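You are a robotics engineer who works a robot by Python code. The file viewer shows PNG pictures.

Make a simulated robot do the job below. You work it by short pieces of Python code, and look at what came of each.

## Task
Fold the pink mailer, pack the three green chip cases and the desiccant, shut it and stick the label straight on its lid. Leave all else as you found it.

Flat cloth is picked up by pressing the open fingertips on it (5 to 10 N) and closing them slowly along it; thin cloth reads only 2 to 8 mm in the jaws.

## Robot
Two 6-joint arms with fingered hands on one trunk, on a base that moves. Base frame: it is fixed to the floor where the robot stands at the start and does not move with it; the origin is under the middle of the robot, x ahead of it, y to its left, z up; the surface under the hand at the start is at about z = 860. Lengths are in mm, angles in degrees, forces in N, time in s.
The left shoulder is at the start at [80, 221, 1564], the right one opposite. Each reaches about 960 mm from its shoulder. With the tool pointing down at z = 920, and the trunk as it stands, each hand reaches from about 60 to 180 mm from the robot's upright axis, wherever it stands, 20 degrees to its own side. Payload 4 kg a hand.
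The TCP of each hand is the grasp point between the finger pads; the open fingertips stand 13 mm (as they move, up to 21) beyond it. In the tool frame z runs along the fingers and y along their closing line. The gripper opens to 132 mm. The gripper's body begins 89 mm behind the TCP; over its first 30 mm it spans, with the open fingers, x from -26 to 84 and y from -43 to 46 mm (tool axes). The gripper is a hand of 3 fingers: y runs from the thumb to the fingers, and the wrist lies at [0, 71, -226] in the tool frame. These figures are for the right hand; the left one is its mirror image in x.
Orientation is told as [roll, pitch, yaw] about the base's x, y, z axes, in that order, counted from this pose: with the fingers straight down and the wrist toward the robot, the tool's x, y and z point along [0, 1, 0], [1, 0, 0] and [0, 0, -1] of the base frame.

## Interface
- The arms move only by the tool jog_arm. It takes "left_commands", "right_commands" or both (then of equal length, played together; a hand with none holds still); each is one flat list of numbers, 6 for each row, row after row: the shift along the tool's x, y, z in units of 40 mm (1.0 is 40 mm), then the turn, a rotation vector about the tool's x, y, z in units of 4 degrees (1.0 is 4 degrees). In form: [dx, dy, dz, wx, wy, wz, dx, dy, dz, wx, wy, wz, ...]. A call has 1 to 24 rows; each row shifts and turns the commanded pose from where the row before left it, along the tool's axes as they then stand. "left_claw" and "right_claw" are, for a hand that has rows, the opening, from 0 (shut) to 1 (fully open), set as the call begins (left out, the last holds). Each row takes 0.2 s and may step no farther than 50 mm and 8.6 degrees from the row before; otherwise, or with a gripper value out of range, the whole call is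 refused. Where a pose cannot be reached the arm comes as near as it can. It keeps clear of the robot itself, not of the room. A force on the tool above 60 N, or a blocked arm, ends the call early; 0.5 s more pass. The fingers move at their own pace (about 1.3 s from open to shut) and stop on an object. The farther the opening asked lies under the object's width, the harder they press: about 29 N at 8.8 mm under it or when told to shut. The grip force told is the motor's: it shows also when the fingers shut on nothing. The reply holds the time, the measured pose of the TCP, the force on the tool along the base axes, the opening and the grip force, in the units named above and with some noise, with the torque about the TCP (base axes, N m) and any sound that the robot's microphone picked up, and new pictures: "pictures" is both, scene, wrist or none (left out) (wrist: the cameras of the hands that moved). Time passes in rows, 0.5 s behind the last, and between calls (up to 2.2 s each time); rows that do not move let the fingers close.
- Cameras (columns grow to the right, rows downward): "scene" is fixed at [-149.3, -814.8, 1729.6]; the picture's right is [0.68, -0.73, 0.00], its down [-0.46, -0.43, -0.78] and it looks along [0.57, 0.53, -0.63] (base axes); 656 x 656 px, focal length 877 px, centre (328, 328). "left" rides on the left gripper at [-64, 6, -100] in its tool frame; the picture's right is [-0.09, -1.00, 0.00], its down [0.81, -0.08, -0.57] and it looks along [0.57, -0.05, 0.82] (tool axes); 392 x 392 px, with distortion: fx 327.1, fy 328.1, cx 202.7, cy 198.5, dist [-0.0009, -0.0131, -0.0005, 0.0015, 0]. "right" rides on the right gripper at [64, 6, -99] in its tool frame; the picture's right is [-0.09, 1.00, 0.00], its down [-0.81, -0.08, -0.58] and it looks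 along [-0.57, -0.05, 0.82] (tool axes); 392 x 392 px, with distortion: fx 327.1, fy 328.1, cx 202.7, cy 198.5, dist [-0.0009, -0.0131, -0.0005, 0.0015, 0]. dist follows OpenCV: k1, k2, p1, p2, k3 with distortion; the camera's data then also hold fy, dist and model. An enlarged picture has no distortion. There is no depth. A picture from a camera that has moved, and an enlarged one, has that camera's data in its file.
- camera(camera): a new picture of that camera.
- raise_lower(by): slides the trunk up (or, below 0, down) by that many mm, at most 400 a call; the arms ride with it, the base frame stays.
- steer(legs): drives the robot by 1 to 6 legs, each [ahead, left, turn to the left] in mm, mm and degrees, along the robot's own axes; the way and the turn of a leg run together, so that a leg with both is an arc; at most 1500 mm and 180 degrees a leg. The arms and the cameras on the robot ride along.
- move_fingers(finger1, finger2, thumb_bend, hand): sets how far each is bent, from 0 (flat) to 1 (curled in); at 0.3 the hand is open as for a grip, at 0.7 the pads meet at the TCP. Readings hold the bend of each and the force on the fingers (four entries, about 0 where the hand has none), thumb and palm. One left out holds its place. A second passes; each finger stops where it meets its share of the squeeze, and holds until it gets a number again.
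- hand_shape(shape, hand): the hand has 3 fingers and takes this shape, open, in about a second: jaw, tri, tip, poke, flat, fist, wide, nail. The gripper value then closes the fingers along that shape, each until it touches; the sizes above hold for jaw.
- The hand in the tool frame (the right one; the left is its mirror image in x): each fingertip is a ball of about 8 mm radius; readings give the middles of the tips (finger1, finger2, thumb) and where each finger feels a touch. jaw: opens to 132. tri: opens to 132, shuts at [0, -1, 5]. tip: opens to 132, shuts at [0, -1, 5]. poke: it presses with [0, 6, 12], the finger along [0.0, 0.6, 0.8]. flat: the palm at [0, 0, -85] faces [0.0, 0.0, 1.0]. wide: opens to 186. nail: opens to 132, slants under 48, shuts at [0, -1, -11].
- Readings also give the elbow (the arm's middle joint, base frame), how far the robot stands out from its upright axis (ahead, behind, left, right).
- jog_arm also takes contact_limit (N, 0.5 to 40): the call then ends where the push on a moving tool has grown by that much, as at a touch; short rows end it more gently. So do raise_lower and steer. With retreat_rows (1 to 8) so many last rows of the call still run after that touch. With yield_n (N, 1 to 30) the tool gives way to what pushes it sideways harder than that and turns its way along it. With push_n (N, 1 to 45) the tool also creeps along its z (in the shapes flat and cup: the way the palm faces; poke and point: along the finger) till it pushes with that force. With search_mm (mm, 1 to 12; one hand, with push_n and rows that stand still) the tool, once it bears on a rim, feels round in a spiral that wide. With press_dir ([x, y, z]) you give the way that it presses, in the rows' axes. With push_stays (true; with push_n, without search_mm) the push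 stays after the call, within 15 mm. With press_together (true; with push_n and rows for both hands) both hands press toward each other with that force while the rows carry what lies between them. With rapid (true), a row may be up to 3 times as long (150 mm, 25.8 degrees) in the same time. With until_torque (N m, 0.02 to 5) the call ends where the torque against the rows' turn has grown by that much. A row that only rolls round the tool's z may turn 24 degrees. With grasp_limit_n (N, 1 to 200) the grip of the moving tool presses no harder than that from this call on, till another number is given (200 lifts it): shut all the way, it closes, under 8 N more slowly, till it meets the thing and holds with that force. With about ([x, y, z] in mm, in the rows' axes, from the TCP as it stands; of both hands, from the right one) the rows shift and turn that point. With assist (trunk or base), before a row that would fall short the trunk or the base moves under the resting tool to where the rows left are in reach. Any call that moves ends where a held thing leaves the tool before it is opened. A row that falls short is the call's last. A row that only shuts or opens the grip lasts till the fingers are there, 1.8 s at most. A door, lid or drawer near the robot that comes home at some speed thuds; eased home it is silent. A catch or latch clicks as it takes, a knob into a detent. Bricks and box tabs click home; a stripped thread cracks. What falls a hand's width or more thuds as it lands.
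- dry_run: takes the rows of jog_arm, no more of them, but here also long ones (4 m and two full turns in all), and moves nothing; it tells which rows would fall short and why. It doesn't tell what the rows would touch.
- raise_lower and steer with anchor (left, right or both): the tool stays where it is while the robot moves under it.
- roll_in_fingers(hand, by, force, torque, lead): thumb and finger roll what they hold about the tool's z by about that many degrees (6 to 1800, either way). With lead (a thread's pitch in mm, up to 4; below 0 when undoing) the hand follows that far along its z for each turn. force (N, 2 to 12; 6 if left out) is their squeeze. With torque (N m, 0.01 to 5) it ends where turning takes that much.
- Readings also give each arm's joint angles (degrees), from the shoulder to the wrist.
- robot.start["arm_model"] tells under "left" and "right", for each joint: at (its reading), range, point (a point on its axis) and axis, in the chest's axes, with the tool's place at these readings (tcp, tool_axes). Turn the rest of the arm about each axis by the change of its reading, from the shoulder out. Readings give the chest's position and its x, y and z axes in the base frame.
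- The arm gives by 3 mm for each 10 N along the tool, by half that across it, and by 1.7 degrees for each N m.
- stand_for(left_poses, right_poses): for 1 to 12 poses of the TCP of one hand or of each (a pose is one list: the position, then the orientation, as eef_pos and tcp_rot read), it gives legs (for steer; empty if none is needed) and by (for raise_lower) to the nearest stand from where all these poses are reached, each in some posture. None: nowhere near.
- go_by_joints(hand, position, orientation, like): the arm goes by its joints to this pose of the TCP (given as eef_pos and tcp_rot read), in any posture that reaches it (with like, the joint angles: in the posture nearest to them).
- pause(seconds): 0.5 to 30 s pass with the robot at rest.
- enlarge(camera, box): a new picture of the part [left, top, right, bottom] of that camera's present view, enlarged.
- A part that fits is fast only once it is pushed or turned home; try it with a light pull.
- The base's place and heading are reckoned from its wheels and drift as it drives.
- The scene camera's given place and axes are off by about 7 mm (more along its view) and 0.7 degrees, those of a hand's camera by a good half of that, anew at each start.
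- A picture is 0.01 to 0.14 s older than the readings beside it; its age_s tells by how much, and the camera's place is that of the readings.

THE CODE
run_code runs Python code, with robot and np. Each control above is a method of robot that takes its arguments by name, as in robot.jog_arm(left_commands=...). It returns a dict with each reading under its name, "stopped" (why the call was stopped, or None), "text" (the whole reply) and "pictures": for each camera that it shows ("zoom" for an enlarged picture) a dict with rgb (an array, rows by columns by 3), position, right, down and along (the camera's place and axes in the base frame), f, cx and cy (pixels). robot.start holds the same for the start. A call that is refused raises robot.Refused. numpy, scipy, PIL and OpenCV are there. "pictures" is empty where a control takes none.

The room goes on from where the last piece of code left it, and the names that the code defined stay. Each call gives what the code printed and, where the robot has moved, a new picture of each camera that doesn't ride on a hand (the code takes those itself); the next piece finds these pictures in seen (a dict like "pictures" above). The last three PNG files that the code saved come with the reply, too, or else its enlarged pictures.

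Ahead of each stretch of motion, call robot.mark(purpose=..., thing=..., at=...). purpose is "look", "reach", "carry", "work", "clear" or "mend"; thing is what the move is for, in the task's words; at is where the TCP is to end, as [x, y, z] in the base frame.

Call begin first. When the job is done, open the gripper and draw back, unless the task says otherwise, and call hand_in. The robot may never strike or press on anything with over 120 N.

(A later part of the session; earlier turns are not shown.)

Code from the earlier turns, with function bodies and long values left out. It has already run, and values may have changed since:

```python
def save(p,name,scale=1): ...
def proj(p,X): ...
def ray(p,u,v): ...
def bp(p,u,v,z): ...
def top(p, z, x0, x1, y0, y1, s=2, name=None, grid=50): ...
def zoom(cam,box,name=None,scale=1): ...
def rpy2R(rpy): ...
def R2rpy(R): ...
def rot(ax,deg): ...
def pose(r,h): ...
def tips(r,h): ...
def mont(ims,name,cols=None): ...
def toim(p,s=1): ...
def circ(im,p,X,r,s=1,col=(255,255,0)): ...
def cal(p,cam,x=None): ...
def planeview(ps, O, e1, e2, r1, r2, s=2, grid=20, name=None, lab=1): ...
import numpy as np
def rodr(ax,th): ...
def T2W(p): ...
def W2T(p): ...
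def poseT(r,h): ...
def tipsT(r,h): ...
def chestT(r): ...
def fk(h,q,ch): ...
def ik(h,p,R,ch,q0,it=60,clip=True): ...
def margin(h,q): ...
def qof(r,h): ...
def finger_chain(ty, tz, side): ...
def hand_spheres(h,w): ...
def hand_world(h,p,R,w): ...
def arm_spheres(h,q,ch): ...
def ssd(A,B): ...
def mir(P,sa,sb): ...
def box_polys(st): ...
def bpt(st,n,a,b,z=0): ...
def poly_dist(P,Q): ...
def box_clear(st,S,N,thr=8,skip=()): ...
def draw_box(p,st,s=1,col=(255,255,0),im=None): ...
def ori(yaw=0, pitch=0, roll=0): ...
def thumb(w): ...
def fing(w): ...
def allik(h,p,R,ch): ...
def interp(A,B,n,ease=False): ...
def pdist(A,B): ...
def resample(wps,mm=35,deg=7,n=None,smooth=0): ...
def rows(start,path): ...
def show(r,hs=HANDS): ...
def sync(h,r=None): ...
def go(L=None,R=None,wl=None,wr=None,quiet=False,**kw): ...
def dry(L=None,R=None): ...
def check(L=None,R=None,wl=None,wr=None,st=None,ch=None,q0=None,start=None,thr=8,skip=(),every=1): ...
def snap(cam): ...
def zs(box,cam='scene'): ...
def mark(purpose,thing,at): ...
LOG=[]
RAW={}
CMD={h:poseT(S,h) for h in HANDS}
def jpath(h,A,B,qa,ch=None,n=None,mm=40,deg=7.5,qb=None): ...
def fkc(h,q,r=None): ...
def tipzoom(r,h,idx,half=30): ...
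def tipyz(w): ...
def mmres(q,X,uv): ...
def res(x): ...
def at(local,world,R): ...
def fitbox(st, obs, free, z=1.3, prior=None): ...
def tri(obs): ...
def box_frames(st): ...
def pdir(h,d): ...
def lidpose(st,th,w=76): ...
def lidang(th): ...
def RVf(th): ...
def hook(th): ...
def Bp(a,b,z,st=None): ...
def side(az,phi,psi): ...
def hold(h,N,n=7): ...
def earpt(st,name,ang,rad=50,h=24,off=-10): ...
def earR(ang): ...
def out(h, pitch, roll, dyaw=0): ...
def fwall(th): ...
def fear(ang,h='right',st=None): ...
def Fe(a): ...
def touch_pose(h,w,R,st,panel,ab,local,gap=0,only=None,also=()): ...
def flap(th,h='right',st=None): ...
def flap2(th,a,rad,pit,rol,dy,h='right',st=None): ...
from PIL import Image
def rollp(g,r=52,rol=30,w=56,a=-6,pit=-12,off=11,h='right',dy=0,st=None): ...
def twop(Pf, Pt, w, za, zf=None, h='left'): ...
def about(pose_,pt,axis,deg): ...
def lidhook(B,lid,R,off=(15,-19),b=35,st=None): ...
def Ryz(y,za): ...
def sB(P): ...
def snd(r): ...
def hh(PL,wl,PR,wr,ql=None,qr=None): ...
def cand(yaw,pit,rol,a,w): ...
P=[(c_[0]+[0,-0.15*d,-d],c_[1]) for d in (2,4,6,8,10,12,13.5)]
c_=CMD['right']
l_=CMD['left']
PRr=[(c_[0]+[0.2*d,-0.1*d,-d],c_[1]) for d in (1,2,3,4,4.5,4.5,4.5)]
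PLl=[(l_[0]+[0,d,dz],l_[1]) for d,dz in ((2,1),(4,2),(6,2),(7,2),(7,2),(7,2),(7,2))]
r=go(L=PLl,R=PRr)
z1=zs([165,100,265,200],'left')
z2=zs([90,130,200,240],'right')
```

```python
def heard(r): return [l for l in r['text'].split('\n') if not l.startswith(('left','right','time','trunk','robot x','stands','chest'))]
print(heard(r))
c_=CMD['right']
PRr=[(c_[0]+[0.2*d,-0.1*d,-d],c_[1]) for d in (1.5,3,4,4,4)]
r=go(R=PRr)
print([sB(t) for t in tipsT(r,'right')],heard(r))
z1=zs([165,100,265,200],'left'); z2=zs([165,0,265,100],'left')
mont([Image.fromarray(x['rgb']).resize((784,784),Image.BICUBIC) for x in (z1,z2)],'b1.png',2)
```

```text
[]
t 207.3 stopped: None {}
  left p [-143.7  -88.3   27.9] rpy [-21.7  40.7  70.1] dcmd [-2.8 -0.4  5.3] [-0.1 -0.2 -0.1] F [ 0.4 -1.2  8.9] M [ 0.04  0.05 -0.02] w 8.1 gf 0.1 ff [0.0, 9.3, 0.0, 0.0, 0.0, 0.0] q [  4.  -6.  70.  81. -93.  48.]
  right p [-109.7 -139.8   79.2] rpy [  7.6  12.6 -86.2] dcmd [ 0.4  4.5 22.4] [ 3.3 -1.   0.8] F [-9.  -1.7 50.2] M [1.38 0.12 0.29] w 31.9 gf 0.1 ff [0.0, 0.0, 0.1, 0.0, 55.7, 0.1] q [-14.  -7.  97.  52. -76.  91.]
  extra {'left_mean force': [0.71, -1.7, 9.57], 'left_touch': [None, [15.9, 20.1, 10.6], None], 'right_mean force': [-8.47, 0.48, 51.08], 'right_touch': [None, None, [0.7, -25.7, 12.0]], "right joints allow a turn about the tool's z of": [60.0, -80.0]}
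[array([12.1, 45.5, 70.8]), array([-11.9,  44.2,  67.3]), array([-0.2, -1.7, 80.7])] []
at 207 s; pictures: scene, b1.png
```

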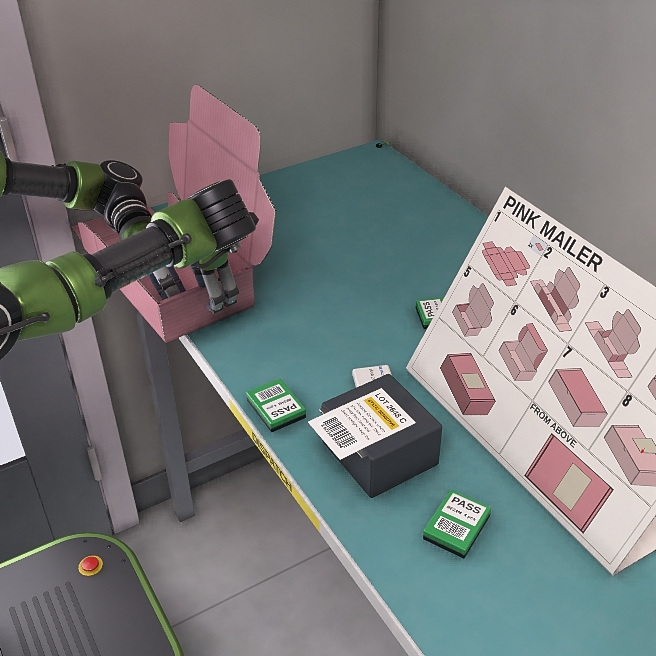

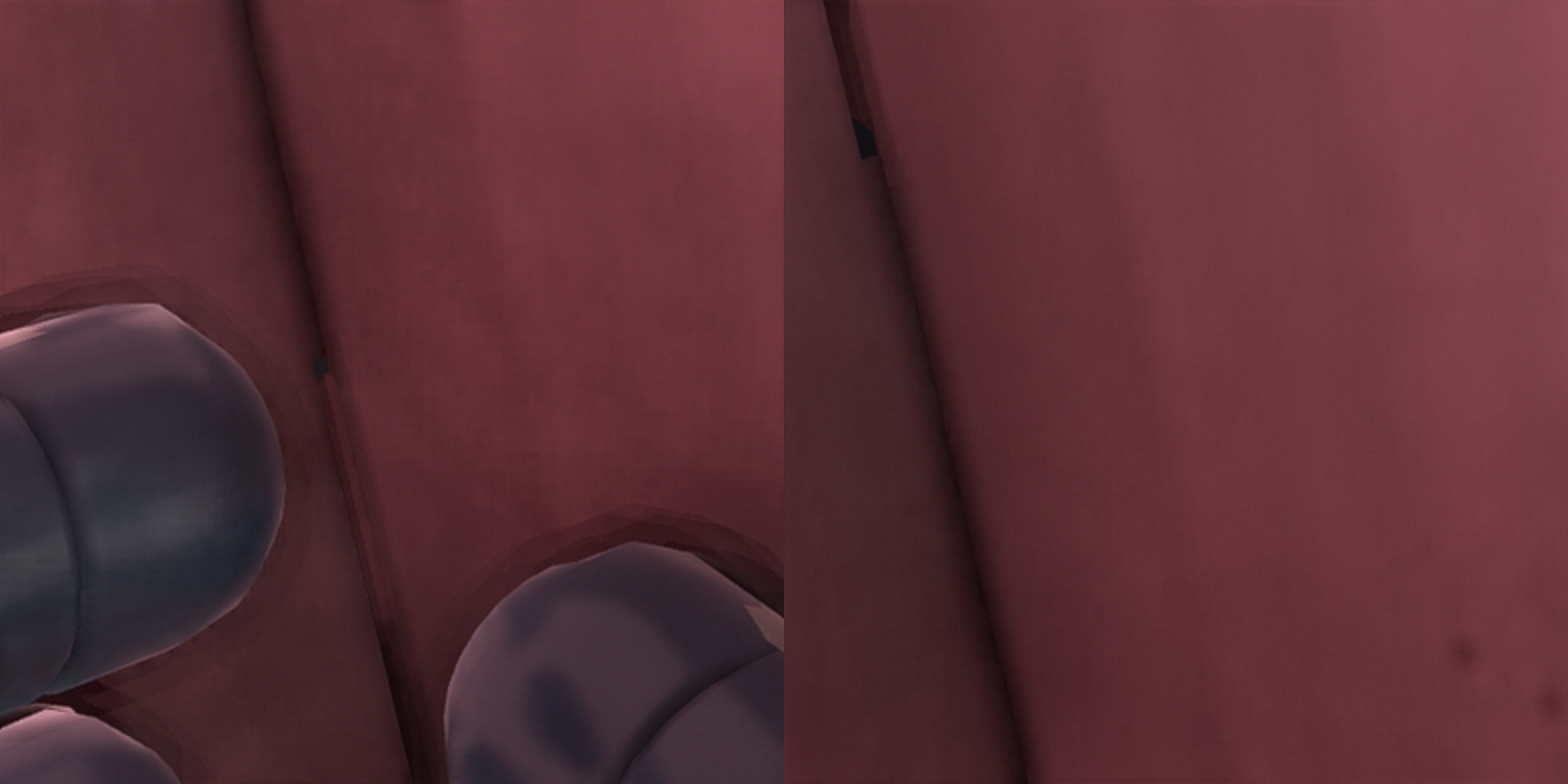

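```python
for x in LOG[-45:]:
    h_=heard(x) if 'text' in x else 'no text '+str(list(x.keys())[:5])
    if h_: print(x.get('time'),h_)
print(LOG[-1].keys())
```

```text
170.5 ['stopped in row 2 (left hand): the held thing left the tool; the commanded pose is now the measured one']
178.1 ["stopped in row 7 (left hand): the force on the tool changed by as much as was asked; the commanded pose now lies on the row's line, as far along as the tool got"]
dict_keys(['stopped', 'text', 'time', 'left_eef_pos', 'left_tcp_rot', 'left_force', 'left_mean force', 'left_torque', 'left_grip_width', 'left_finger_force', 'left_shape', 'left_bend', 'left_finger forces', 'left_fingertips', 'left_touch', 'left_joint angles', 'left_elbow', 'right_eef_pos', 'right_tcp_rot', 'right_force', 'right_mean force', 'right_torque', 'right_grip_width', 'right_finger_force', 'right_shape', 'right_bend', 'right_finger forces', 'right_fingertips', 'right_touch', 'right_joint angles', 'right_elbow', "right joints allow a turn about the tool's z of", 'trunk travel left (down, up)', 'robot x, y, heading', 'stands out', 'chest position', 'chest axes', 'pictures'])
at 207 s; pictures: none, as the robot has not moved
```

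```python
z2=zs([228,256,268,296]); z3=zs([138,282,178,322]); z1=zs([198,135,223,160],'left'); z4=zs([165,5,190,30],'left')
mont([Image.fromarray(x['rgb']).resize((656,656),Image.BICUBIC) for x in (z2,z3,z1,z4)],'b1.png',2)
d=W2T(np.array(z1['position']))-Bp(-26,-115,2.6); print(d,np.degrees(np.arctan2(d[2],d[1])),z1['f'])
```

```text
[ 45.74  90.08 109.01] 50.43104526368836 4972.3
at 207 s; pictures: b1.png
```

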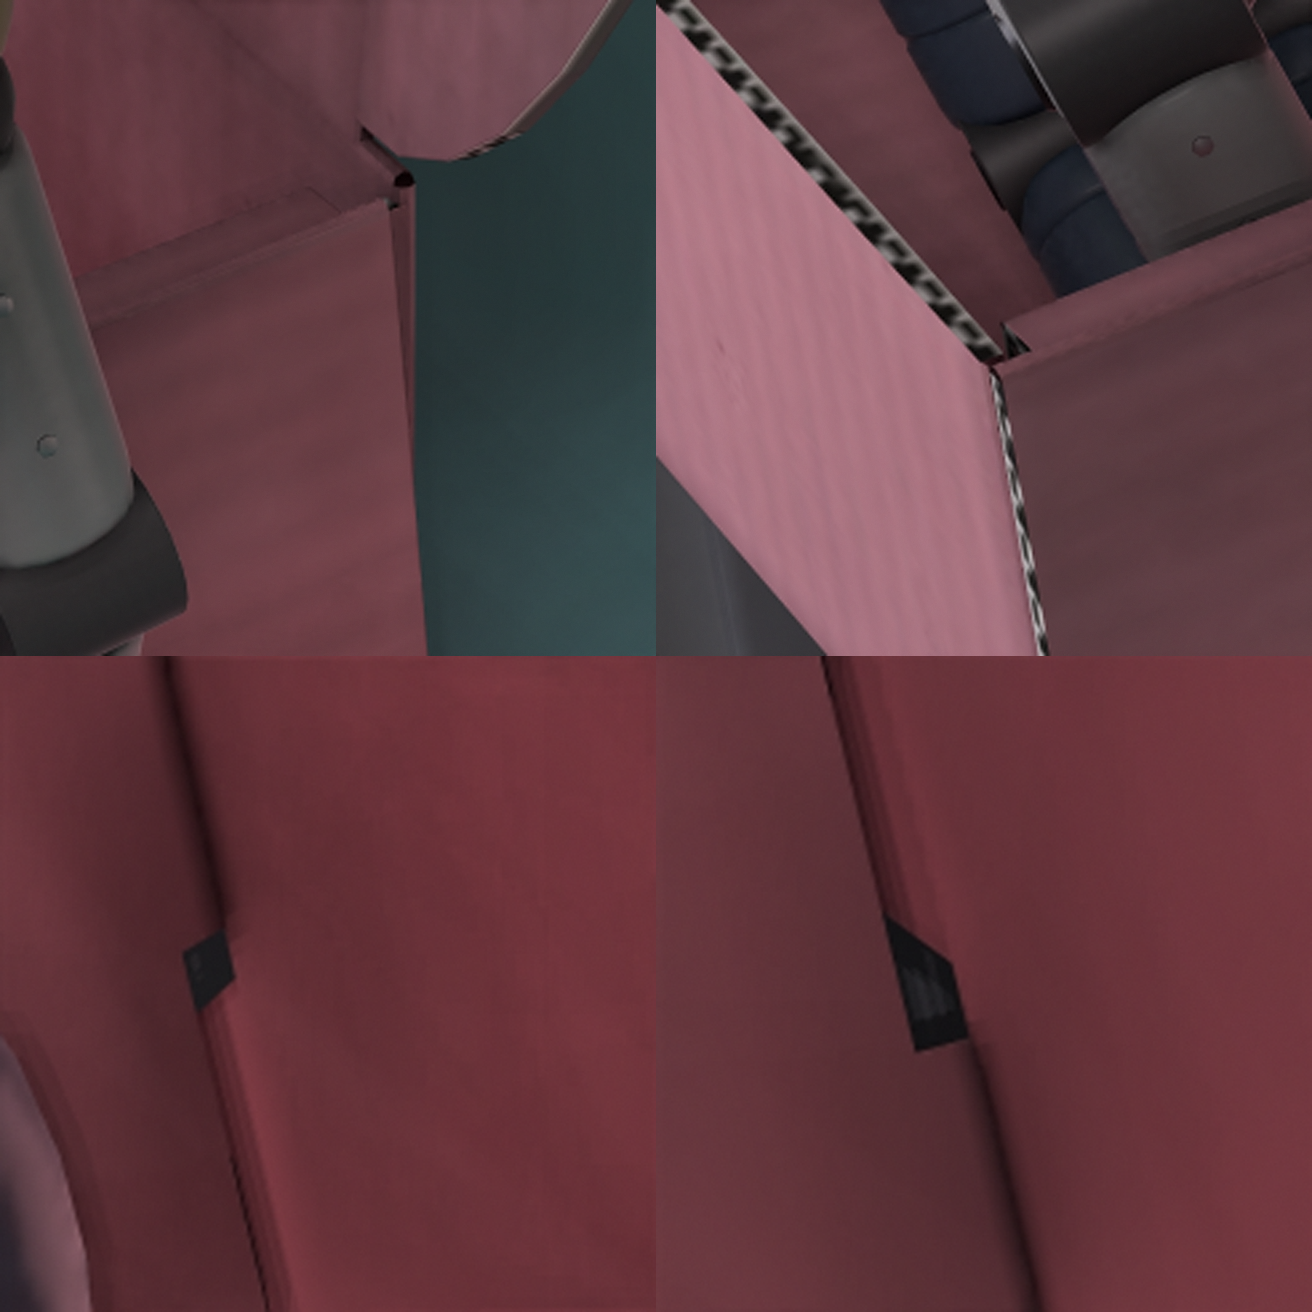

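```python
l_=CMD['left']
PLl=[(l_[0]+[0,-d,0],l_[1]) for d in (3,6,9,11,11)]
r=go(L=PLl)
print([sB(t) for t in tipsT(r,'left')],heard(r))
z1=zs([140,90,240,190],'left'); z2=zs([120,0,220,100],'left')
mont([Image.fromarray(x['rgb']).resize((784,784),Image.BICUBIC) for x in (z1,z2)],'b1.png',2)
```

```text
t 208.9 stopped: None {}
  left p [-145.1  -95.7   29.6] rpy [-21.6  40.7  70.1] dcmd [-4.1  3.3  7. ] [-0.1 -0.1 -0.2] F [-0.1  8.8  9.5] M [ 0.08  0.09 -0.04] w 8.6 gf 0.1 ff [0.0, 6.1, 0.0, 0.0, 6.3, 0.0] q [  2.  -6.  70.  81. -92.  48.]
  right p [-110.5 -139.5   79.4] rpy [  7.6  12.5 -86.3] dcmd [-0.4  4.8 22.6] [ 3.2 -1.   0.7] F [-8.2 -2.3 51.9] M [1.31 0.11 0.24] w 30.4 gf 0.0 ff [0.0, 0.0, 0.0, 0.0, 58.0, 0.0] q [-15.  -7.  97.  52. -76.  92.]
  extra {'left_touch': [None, [16.0, 20.5, 11.4], [-5.1, -16.9, 7.7]], 'right_touch': [None, None, [-0.4, -24.2, 12.0]], "left joints allow a turn about the tool's z of": [230.0, -100.0]}
[array([-18.2, -25. ,  22.4]), array([-40.2, -28.3,  12.2]), array([-36.9, -12.3,  34.7])] []
at 209 s; pictures: scene, b1.png
```

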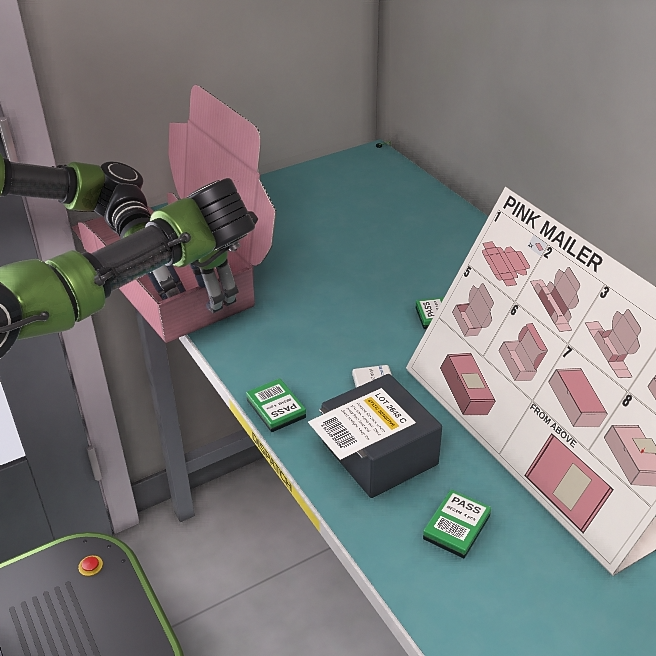

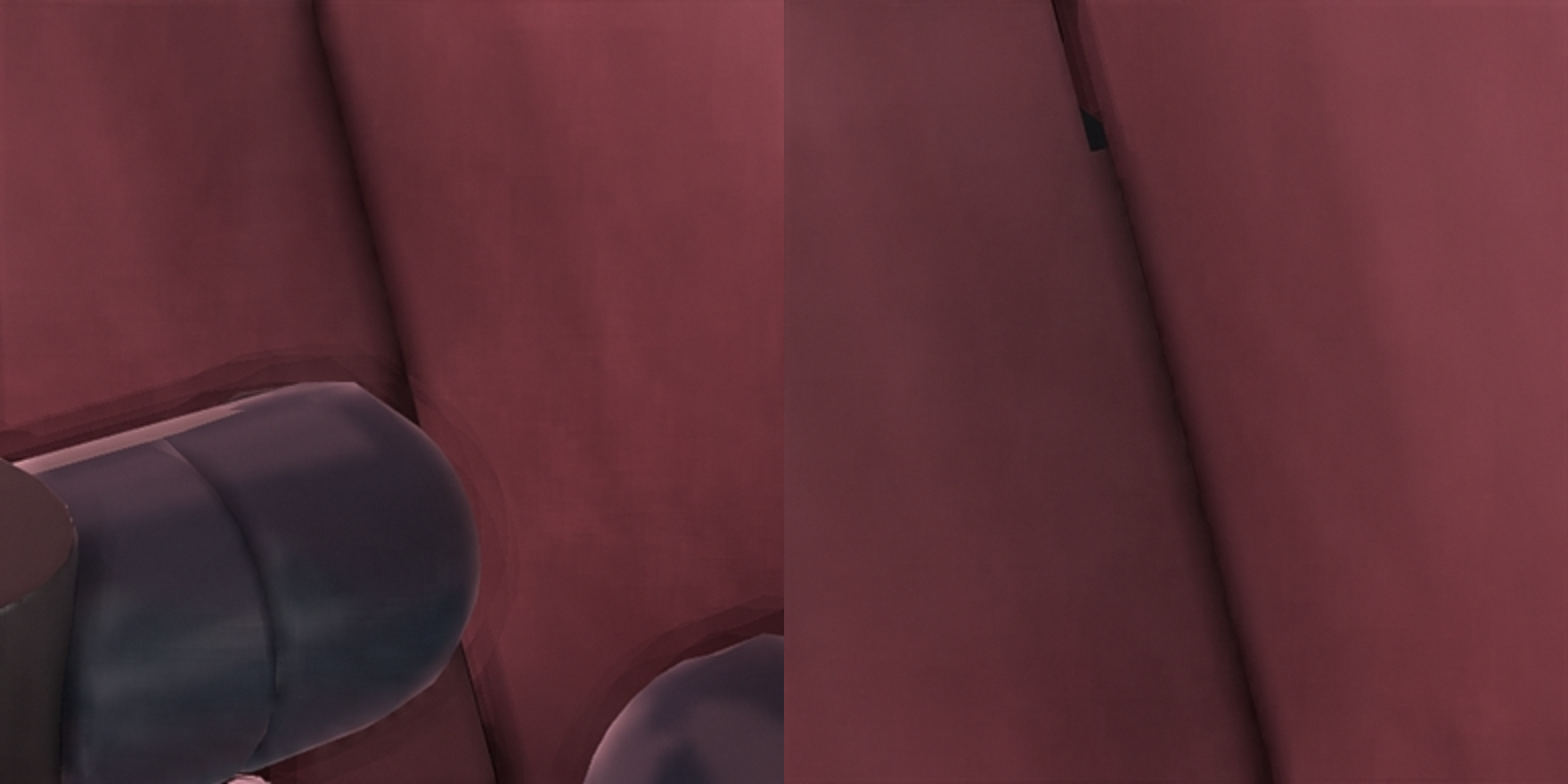

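```python
l_=CMD['left']; c_=CMD['right']
PRr=[(c_[0]+[0,0,d],c_[1]) for d in (8,16,24,32,36)]
PLl=[(l_[0]+[0,d,dz],l_[1]) for d,dz in ((0,0),(4,0),(10,3),(16,7),(20,10))]
mark('clear','right side wall of the pink mailer',PRr[-1][0])
r=go(L=PLl,R=PRr)
print([sB(t) for t in tipsT(r,'left')],heard(r))
z1=zs([180,110,260,190],'left'); z2=zs([165,0,245,80],'left'); z3=zs([228,256,268,296]); z4=zs([138,282,178,322])
mont([Image.fromarray(x['rgb']).resize((656,656),Image.BICUBIC) for x in (z1,z2,z3,z4)],'b1.png',2)
```

```text
t 211.4 stopped: None {}
  left p [-141.3  -78.3   35.7] rpy [-21.2  40.6  70.4] dcmd [-0.4  0.7  3.1] [ 0.1  0.1 -0.1] F [-1.1  0.3 -0.2] M [-0.03 -0.01 -0.01] w 8.1 gf 0.1 ff [0.1, 0.0, 0.0, 0.0, 0.1, 0.0] q [  6.  -6.  73.  80. -95.  49.]
  right p [-109.5 -140.8   90.9] rpy [  6.5   9.5 -87.1] dcmd [ 0.5  3.5 -1.9] [ 0.1 -0.1  0.1] F [0.1 0.  0.7] M [ 0.02 -0.01 -0.03] w 31.1 gf 0.0 ff [0.1, 0.0, 0.0, 0.0, 0.1, 0.2] q [-16.  -8. 100.  48. -77.  97.]
  extra {"left joints allow a turn about the tool's z of": [230.0, -100.0], "right joints allow a turn about the tool's z of": [60.0, -60.0]}
[array([-13.7, -42.3,  28.4]), array([-36.9, -44.6,  19.9]), array([-32.4, -27.8,  41.1])] []
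at 211 s; pictures: scene, b1.png
```

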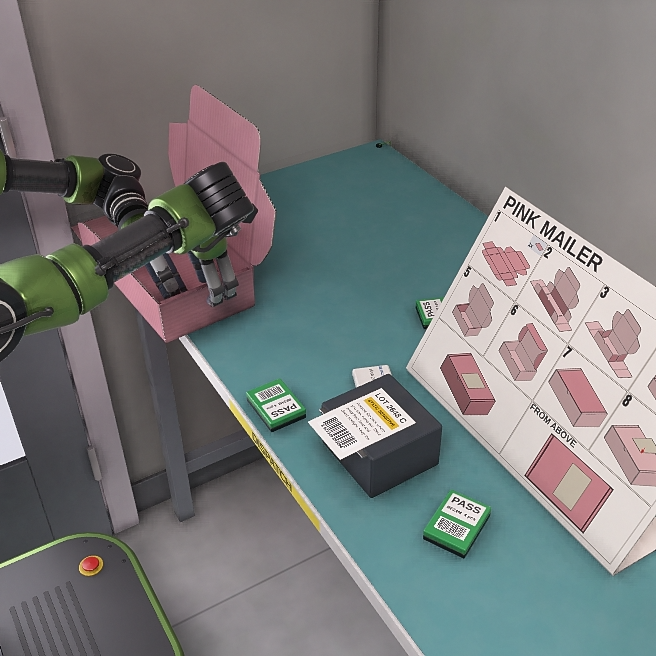

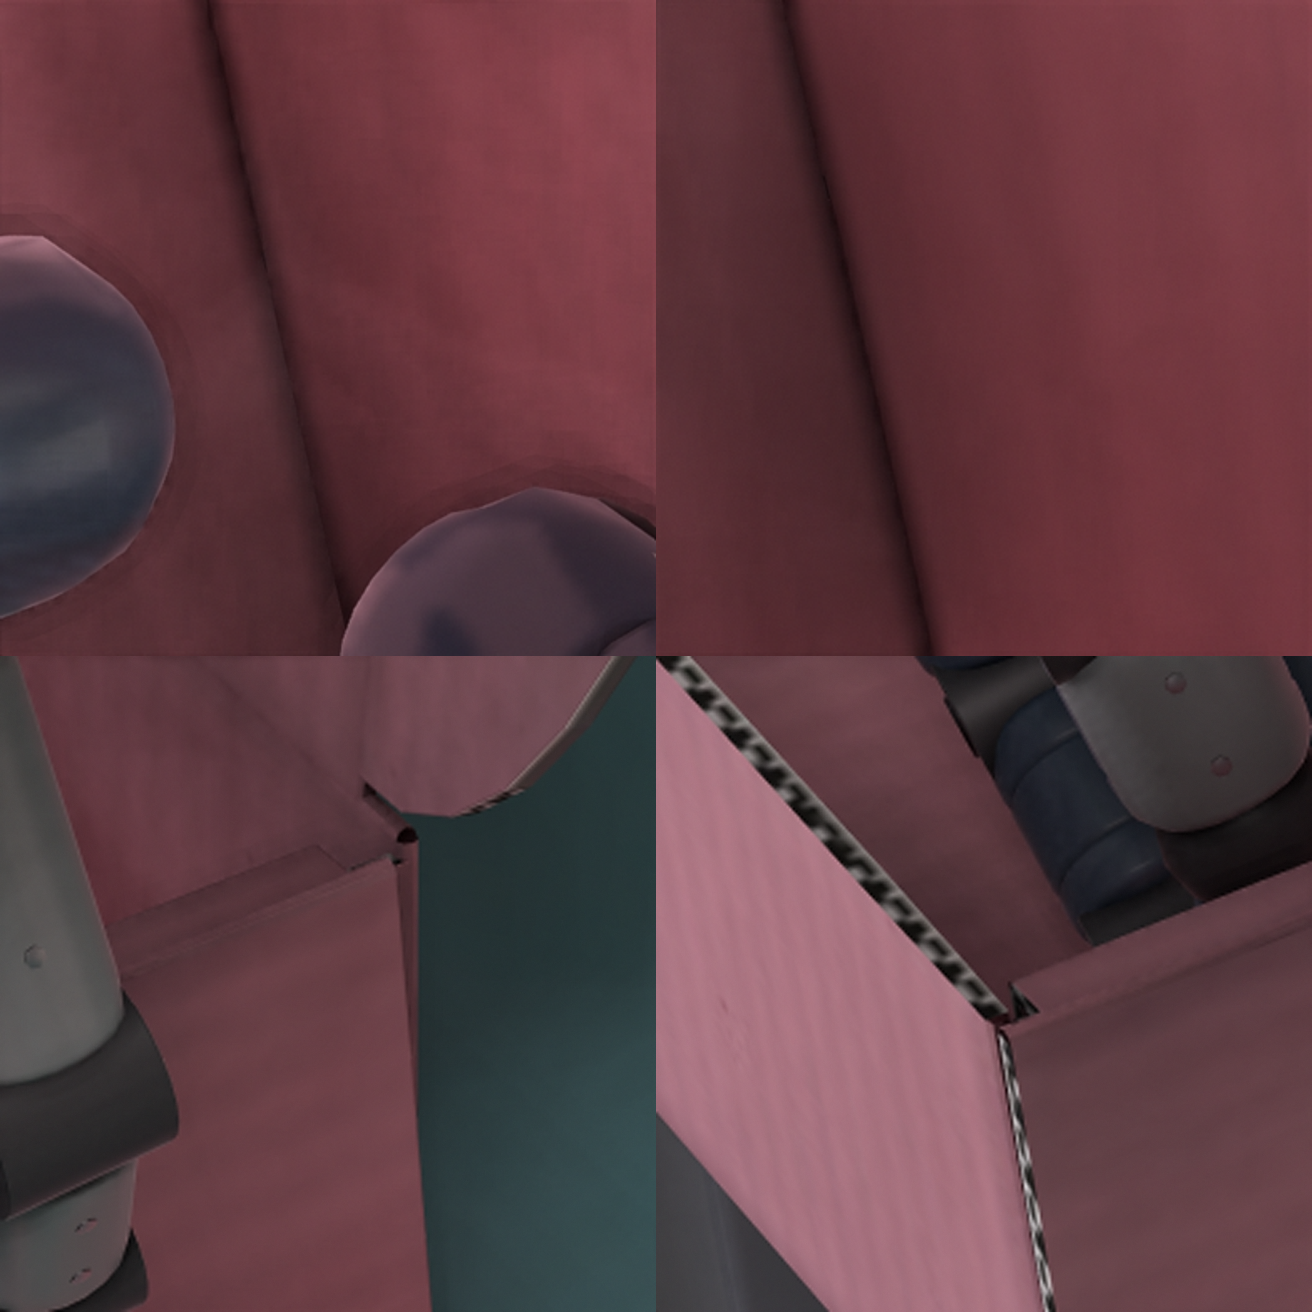

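```python
import dis
ps=snap('scene'); pl=snap('left'); pr=snap('right')
from PIL import Image
Image.fromarray(ps['rgb']).resize((1312,1312),Image.LANCZOS).save('s.png')
mont([pl['rgb'],pr['rgb']],'w.png')
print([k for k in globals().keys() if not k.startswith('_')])
```

```text
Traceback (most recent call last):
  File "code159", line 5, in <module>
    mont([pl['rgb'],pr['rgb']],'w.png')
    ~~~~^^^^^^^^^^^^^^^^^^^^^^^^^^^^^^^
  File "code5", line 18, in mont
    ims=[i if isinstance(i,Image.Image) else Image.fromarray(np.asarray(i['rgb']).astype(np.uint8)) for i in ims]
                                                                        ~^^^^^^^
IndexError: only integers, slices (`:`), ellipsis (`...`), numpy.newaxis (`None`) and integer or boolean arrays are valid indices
at 211 s; pictures: s.png
```

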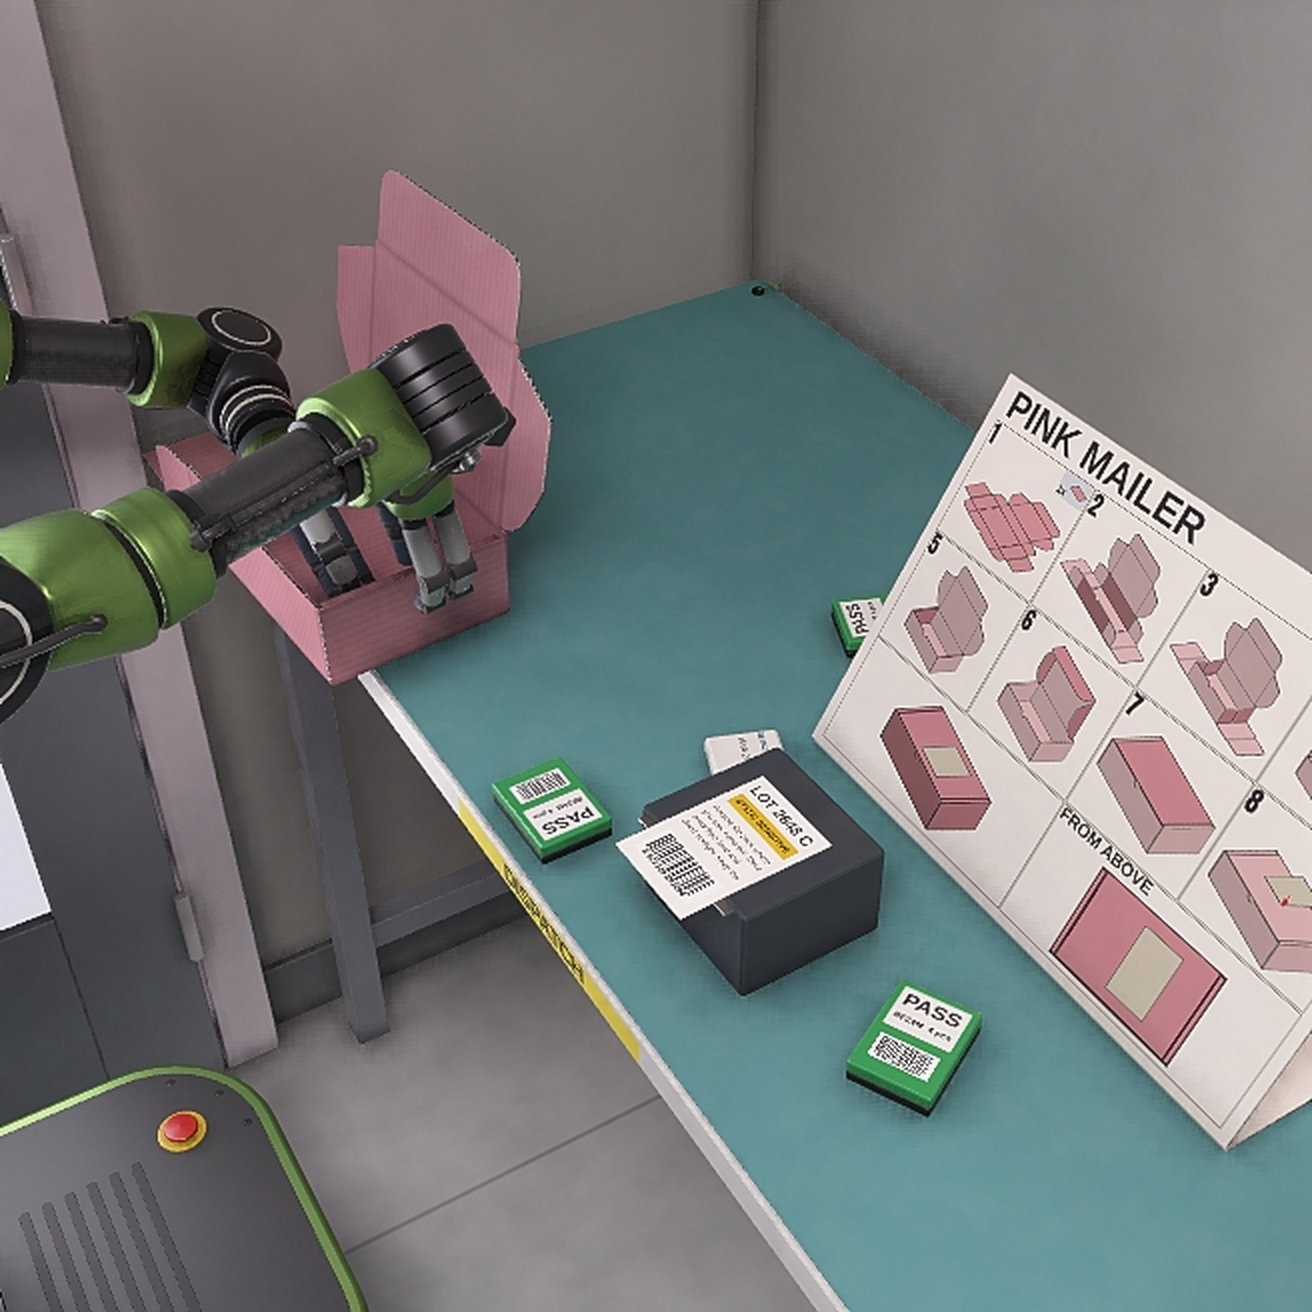

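```python
mont([pl,pr],'w.png')
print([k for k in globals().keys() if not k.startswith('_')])
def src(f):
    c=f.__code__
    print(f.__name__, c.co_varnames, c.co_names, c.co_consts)
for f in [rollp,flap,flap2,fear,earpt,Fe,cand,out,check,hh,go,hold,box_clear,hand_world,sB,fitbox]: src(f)
```

```text
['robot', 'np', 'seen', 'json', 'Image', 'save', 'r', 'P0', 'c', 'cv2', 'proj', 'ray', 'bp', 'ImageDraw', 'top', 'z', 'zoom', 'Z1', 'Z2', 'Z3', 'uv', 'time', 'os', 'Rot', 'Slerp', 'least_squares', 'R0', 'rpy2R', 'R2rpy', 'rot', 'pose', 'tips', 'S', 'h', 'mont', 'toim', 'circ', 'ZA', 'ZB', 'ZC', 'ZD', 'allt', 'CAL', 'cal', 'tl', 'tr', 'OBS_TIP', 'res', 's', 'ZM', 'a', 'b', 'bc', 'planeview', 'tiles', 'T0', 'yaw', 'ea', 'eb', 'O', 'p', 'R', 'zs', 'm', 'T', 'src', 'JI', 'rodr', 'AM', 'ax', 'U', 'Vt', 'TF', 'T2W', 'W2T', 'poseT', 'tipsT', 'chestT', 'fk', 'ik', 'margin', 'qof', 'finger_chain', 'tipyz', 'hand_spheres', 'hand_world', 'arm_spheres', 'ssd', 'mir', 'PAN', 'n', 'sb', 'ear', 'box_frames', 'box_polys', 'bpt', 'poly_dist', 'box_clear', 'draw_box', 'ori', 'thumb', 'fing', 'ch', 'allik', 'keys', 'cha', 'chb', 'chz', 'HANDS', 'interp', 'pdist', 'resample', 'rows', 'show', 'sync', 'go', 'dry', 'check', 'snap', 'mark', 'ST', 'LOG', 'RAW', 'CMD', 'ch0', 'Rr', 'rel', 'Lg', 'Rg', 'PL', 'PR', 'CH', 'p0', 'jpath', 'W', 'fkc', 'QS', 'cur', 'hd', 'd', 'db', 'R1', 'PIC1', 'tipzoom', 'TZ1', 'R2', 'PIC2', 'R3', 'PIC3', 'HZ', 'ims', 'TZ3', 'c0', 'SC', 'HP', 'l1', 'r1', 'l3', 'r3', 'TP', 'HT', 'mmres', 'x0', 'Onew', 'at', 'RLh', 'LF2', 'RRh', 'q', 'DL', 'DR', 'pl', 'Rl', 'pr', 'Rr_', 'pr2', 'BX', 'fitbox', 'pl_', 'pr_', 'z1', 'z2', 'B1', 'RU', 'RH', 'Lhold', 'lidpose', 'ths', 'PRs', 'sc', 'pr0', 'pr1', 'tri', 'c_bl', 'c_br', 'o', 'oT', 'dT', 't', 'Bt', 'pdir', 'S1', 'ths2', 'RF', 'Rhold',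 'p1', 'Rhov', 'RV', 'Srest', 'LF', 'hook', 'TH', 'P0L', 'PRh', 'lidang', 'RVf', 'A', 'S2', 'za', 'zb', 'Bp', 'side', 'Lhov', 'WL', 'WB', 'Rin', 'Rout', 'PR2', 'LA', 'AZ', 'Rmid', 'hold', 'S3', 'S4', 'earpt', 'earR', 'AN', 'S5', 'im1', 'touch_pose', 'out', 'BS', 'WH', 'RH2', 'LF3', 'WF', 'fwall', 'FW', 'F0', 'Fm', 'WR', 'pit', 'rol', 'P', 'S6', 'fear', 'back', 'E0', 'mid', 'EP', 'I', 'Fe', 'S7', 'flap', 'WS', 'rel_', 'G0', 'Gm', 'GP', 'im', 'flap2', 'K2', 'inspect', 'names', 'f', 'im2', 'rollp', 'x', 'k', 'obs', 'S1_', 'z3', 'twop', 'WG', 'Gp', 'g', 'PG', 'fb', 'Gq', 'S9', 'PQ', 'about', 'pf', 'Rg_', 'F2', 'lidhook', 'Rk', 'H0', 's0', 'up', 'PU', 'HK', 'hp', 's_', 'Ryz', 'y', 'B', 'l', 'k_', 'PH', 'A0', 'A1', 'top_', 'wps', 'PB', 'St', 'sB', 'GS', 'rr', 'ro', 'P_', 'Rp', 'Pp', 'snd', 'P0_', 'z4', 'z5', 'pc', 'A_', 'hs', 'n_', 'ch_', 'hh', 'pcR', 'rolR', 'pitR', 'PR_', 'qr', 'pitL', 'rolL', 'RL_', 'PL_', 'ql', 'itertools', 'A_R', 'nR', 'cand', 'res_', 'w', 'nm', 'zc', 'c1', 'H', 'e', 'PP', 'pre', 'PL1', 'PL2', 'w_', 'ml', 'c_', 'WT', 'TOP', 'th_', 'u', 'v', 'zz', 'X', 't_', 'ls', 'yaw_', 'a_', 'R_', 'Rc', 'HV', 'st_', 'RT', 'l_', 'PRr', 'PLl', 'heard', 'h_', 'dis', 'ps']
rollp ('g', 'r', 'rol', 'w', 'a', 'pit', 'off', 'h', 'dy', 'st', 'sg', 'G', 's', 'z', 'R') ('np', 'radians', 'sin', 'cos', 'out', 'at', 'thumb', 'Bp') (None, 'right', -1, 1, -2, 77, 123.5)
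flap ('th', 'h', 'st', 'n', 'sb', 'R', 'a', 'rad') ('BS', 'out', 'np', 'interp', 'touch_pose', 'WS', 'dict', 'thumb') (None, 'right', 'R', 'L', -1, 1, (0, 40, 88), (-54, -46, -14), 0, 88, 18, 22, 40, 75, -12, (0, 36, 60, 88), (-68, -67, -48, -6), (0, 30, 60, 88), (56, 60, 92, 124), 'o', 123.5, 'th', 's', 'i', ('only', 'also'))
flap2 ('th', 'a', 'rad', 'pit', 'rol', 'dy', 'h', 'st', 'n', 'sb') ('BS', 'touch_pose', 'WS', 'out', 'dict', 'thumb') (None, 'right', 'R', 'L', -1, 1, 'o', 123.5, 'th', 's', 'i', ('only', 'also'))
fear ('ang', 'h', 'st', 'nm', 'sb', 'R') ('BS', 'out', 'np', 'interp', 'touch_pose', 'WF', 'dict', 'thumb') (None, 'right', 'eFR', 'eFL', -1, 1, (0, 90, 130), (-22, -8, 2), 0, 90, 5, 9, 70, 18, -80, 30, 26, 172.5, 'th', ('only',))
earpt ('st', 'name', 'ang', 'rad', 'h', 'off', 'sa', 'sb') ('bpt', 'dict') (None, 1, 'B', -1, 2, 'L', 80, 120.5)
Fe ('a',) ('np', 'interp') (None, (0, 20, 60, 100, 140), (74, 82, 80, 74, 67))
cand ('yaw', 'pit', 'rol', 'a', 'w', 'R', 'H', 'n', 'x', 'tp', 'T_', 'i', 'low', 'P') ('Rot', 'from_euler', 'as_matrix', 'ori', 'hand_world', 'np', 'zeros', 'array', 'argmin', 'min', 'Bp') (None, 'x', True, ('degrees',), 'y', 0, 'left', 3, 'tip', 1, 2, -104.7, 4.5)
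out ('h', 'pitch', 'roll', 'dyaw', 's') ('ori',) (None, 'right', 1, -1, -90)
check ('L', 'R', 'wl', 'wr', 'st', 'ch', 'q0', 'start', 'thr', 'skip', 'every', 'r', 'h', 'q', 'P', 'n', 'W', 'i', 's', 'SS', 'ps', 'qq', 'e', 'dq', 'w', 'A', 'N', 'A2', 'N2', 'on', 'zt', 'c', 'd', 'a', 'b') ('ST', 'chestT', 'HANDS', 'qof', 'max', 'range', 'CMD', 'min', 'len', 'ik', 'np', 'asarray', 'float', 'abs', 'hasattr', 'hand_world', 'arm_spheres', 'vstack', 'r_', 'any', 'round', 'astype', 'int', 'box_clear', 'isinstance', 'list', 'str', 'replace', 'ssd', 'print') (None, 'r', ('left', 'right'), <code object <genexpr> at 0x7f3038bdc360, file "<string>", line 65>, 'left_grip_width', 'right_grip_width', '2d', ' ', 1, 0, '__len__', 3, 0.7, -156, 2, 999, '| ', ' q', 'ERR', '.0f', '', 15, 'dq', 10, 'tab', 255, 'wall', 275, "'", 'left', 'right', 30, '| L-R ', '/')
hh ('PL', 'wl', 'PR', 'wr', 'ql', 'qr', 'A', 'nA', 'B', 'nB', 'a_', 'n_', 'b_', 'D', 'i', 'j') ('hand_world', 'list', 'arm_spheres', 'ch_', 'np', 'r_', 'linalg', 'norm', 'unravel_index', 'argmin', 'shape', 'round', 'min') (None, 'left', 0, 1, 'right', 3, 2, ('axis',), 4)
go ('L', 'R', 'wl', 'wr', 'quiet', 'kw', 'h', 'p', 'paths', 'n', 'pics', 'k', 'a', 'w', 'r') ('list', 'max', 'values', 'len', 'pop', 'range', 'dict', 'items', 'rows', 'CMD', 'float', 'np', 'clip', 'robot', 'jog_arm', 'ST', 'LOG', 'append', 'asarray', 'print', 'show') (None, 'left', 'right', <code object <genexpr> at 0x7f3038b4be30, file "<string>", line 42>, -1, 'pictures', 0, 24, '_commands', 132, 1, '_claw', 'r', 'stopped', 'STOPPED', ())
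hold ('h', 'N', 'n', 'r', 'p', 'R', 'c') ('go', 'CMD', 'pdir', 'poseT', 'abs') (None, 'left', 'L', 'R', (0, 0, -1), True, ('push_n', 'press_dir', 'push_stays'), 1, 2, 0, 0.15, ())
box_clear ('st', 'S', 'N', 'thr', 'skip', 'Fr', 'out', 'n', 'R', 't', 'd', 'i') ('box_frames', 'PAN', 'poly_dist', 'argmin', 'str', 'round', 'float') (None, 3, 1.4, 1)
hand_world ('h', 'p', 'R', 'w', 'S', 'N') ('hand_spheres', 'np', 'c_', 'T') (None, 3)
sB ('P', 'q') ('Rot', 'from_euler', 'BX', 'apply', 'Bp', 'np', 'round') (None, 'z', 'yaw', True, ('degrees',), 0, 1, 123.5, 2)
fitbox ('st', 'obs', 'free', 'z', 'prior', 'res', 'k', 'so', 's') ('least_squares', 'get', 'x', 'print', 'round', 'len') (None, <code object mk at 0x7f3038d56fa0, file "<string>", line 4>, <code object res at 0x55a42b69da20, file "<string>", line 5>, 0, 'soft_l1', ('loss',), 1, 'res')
at 211 s; pictures: w.png
```

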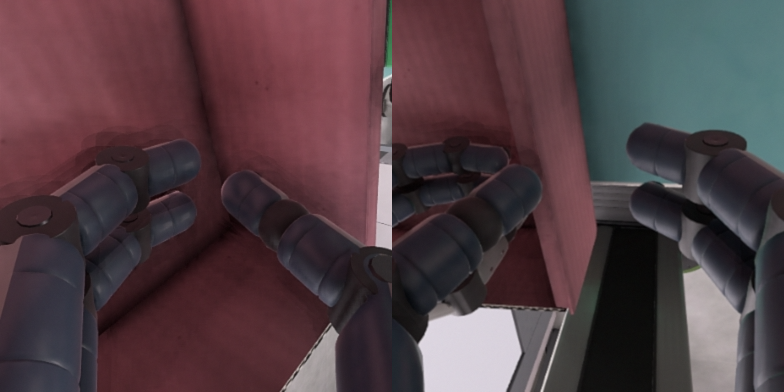

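```python
print(len(LOG)); print(type(LOG[-1])); 
e=LOG[-1]
print([type(x) for x in e] if isinstance(e,(list,tuple)) else list(e.keys()))
print(e if isinstance(e,(list,tuple)) and len(str(e))<3000 else '')
print(type(RAW))
import dis
dis.dis(rollp)
```

```text
87
<class 'dict'>
['stopped', 'text', 'time', 'left_eef_pos', 'left_tcp_rot', 'left_force', 'left_torque', 'left_grip_width', 'left_finger_force', 'left_shape', 'left_bend', 'left_finger forces', 'left_fingertips', 'left_joint angles', 'left_elbow', 'right_eef_pos', 'right_tcp_rot', 'right_force', 'right_torque', 'right_grip_width', 'right_finger_force', 'right_shape', 'right_bend', 'right_finger forces', 'right_fingertips', 'right_joint angles', 'right_elbow', "left joints allow a turn about the tool's z of", "right joints allow a turn about the tool's z of", 'trunk travel left (down, up)', 'robot x, y, heading', 'stands out', 'chest position', 'chest axes', 'pictures']

<class 'dict'>
  2           RESUME                   0

  3           LOAD_FAST                7 (h)
              LOAD_CONST               1 ('right')
              COMPARE_OP              88 (bool(==))
              POP_JUMP_IF_FALSE        2 (to L1)
              LOAD_CONST               2 (-1)
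              JUMP_FORWARD             1 (to L2)
      L1:     LOAD_CONST               3 (1)
      L2:     STORE_FAST              10 (sg)

  4           LOAD_GLOBAL              0 (np)
              LOAD_ATTR                3 (radians + NULL|self)
              LOAD_FAST                0 (g)
              CALL                     1
              STORE_FAST              11 (G)

  5           LOAD_CONST               4 (-2)
              LOAD_FAST                1 (r)
              LOAD_GLOBAL              0 (np)
              LOAD_ATTR                5 (sin + NULL|self)
              LOAD_FAST               11 (G)
              CALL                     1
              BINARY_OP                5 (*)
              BINARY_OP               10 (-)
              LOAD_FAST                6 (off)
              LOAD_GLOBAL              0 (np)
              LOAD_ATTR                7 (cos + NULL|self)
              LOAD_FAST               11 (G)
              CALL                     1
              BINARY_OP                5 (*)
              BINARY_OP                0 (+)
              STORE_FAST              12 (s)
              LOAD_CONST               5 (77)
              LOAD_FAST                1 (r)
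              LOAD_GLOBAL              0 (np)
              LOAD_ATTR                7 (cos + NULL|self)
              LOAD_FAST               11 (G)
              CALL                     1
              BINARY_OP                5 (*)
              BINARY_OP                0 (+)
              LOAD_FAST                6 (off)
              LOAD_GLOBAL              0 (np)
              LOAD_ATTR                5 (sin + NULL|self)
              LOAD_FAST               11 (G)
              CALL                     1
              BINARY_OP                5 (*)
              BINARY_OP                0 (+)
              STORE_FAST              13 (z)

  6           LOAD_GLOBAL              9 (out + NULL)
              LOAD_FAST_LOAD_FAST    117 (h, pit)
              LOAD_FAST_LOAD_FAST     40 (rol, dy)
              CALL                     4
              STORE_FAST              14 (R)

  7           LOAD_GLOBAL             11 (at + NULL)
              LOAD_GLOBAL             13 (thumb + NULL)
              LOAD_FAST                3 (w)
              CALL                     1
              LOAD_GLOBAL             15 (Bp + NULL)
              LOAD_FAST_LOAD_FAST     74 (a, sg)
              LOAD_CONST               6 (123.5)
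              LOAD_FAST               12 (s)
              BINARY_OP                0 (+)
              BINARY_OP                5 (*)
              LOAD_FAST_LOAD_FAST    217 (z, st)
              CALL                     4
              LOAD_FAST               14 (R)
              CALL                     3
              RETURN_VALUE
at 211 s; pictures: none, as the robot has not moved
```

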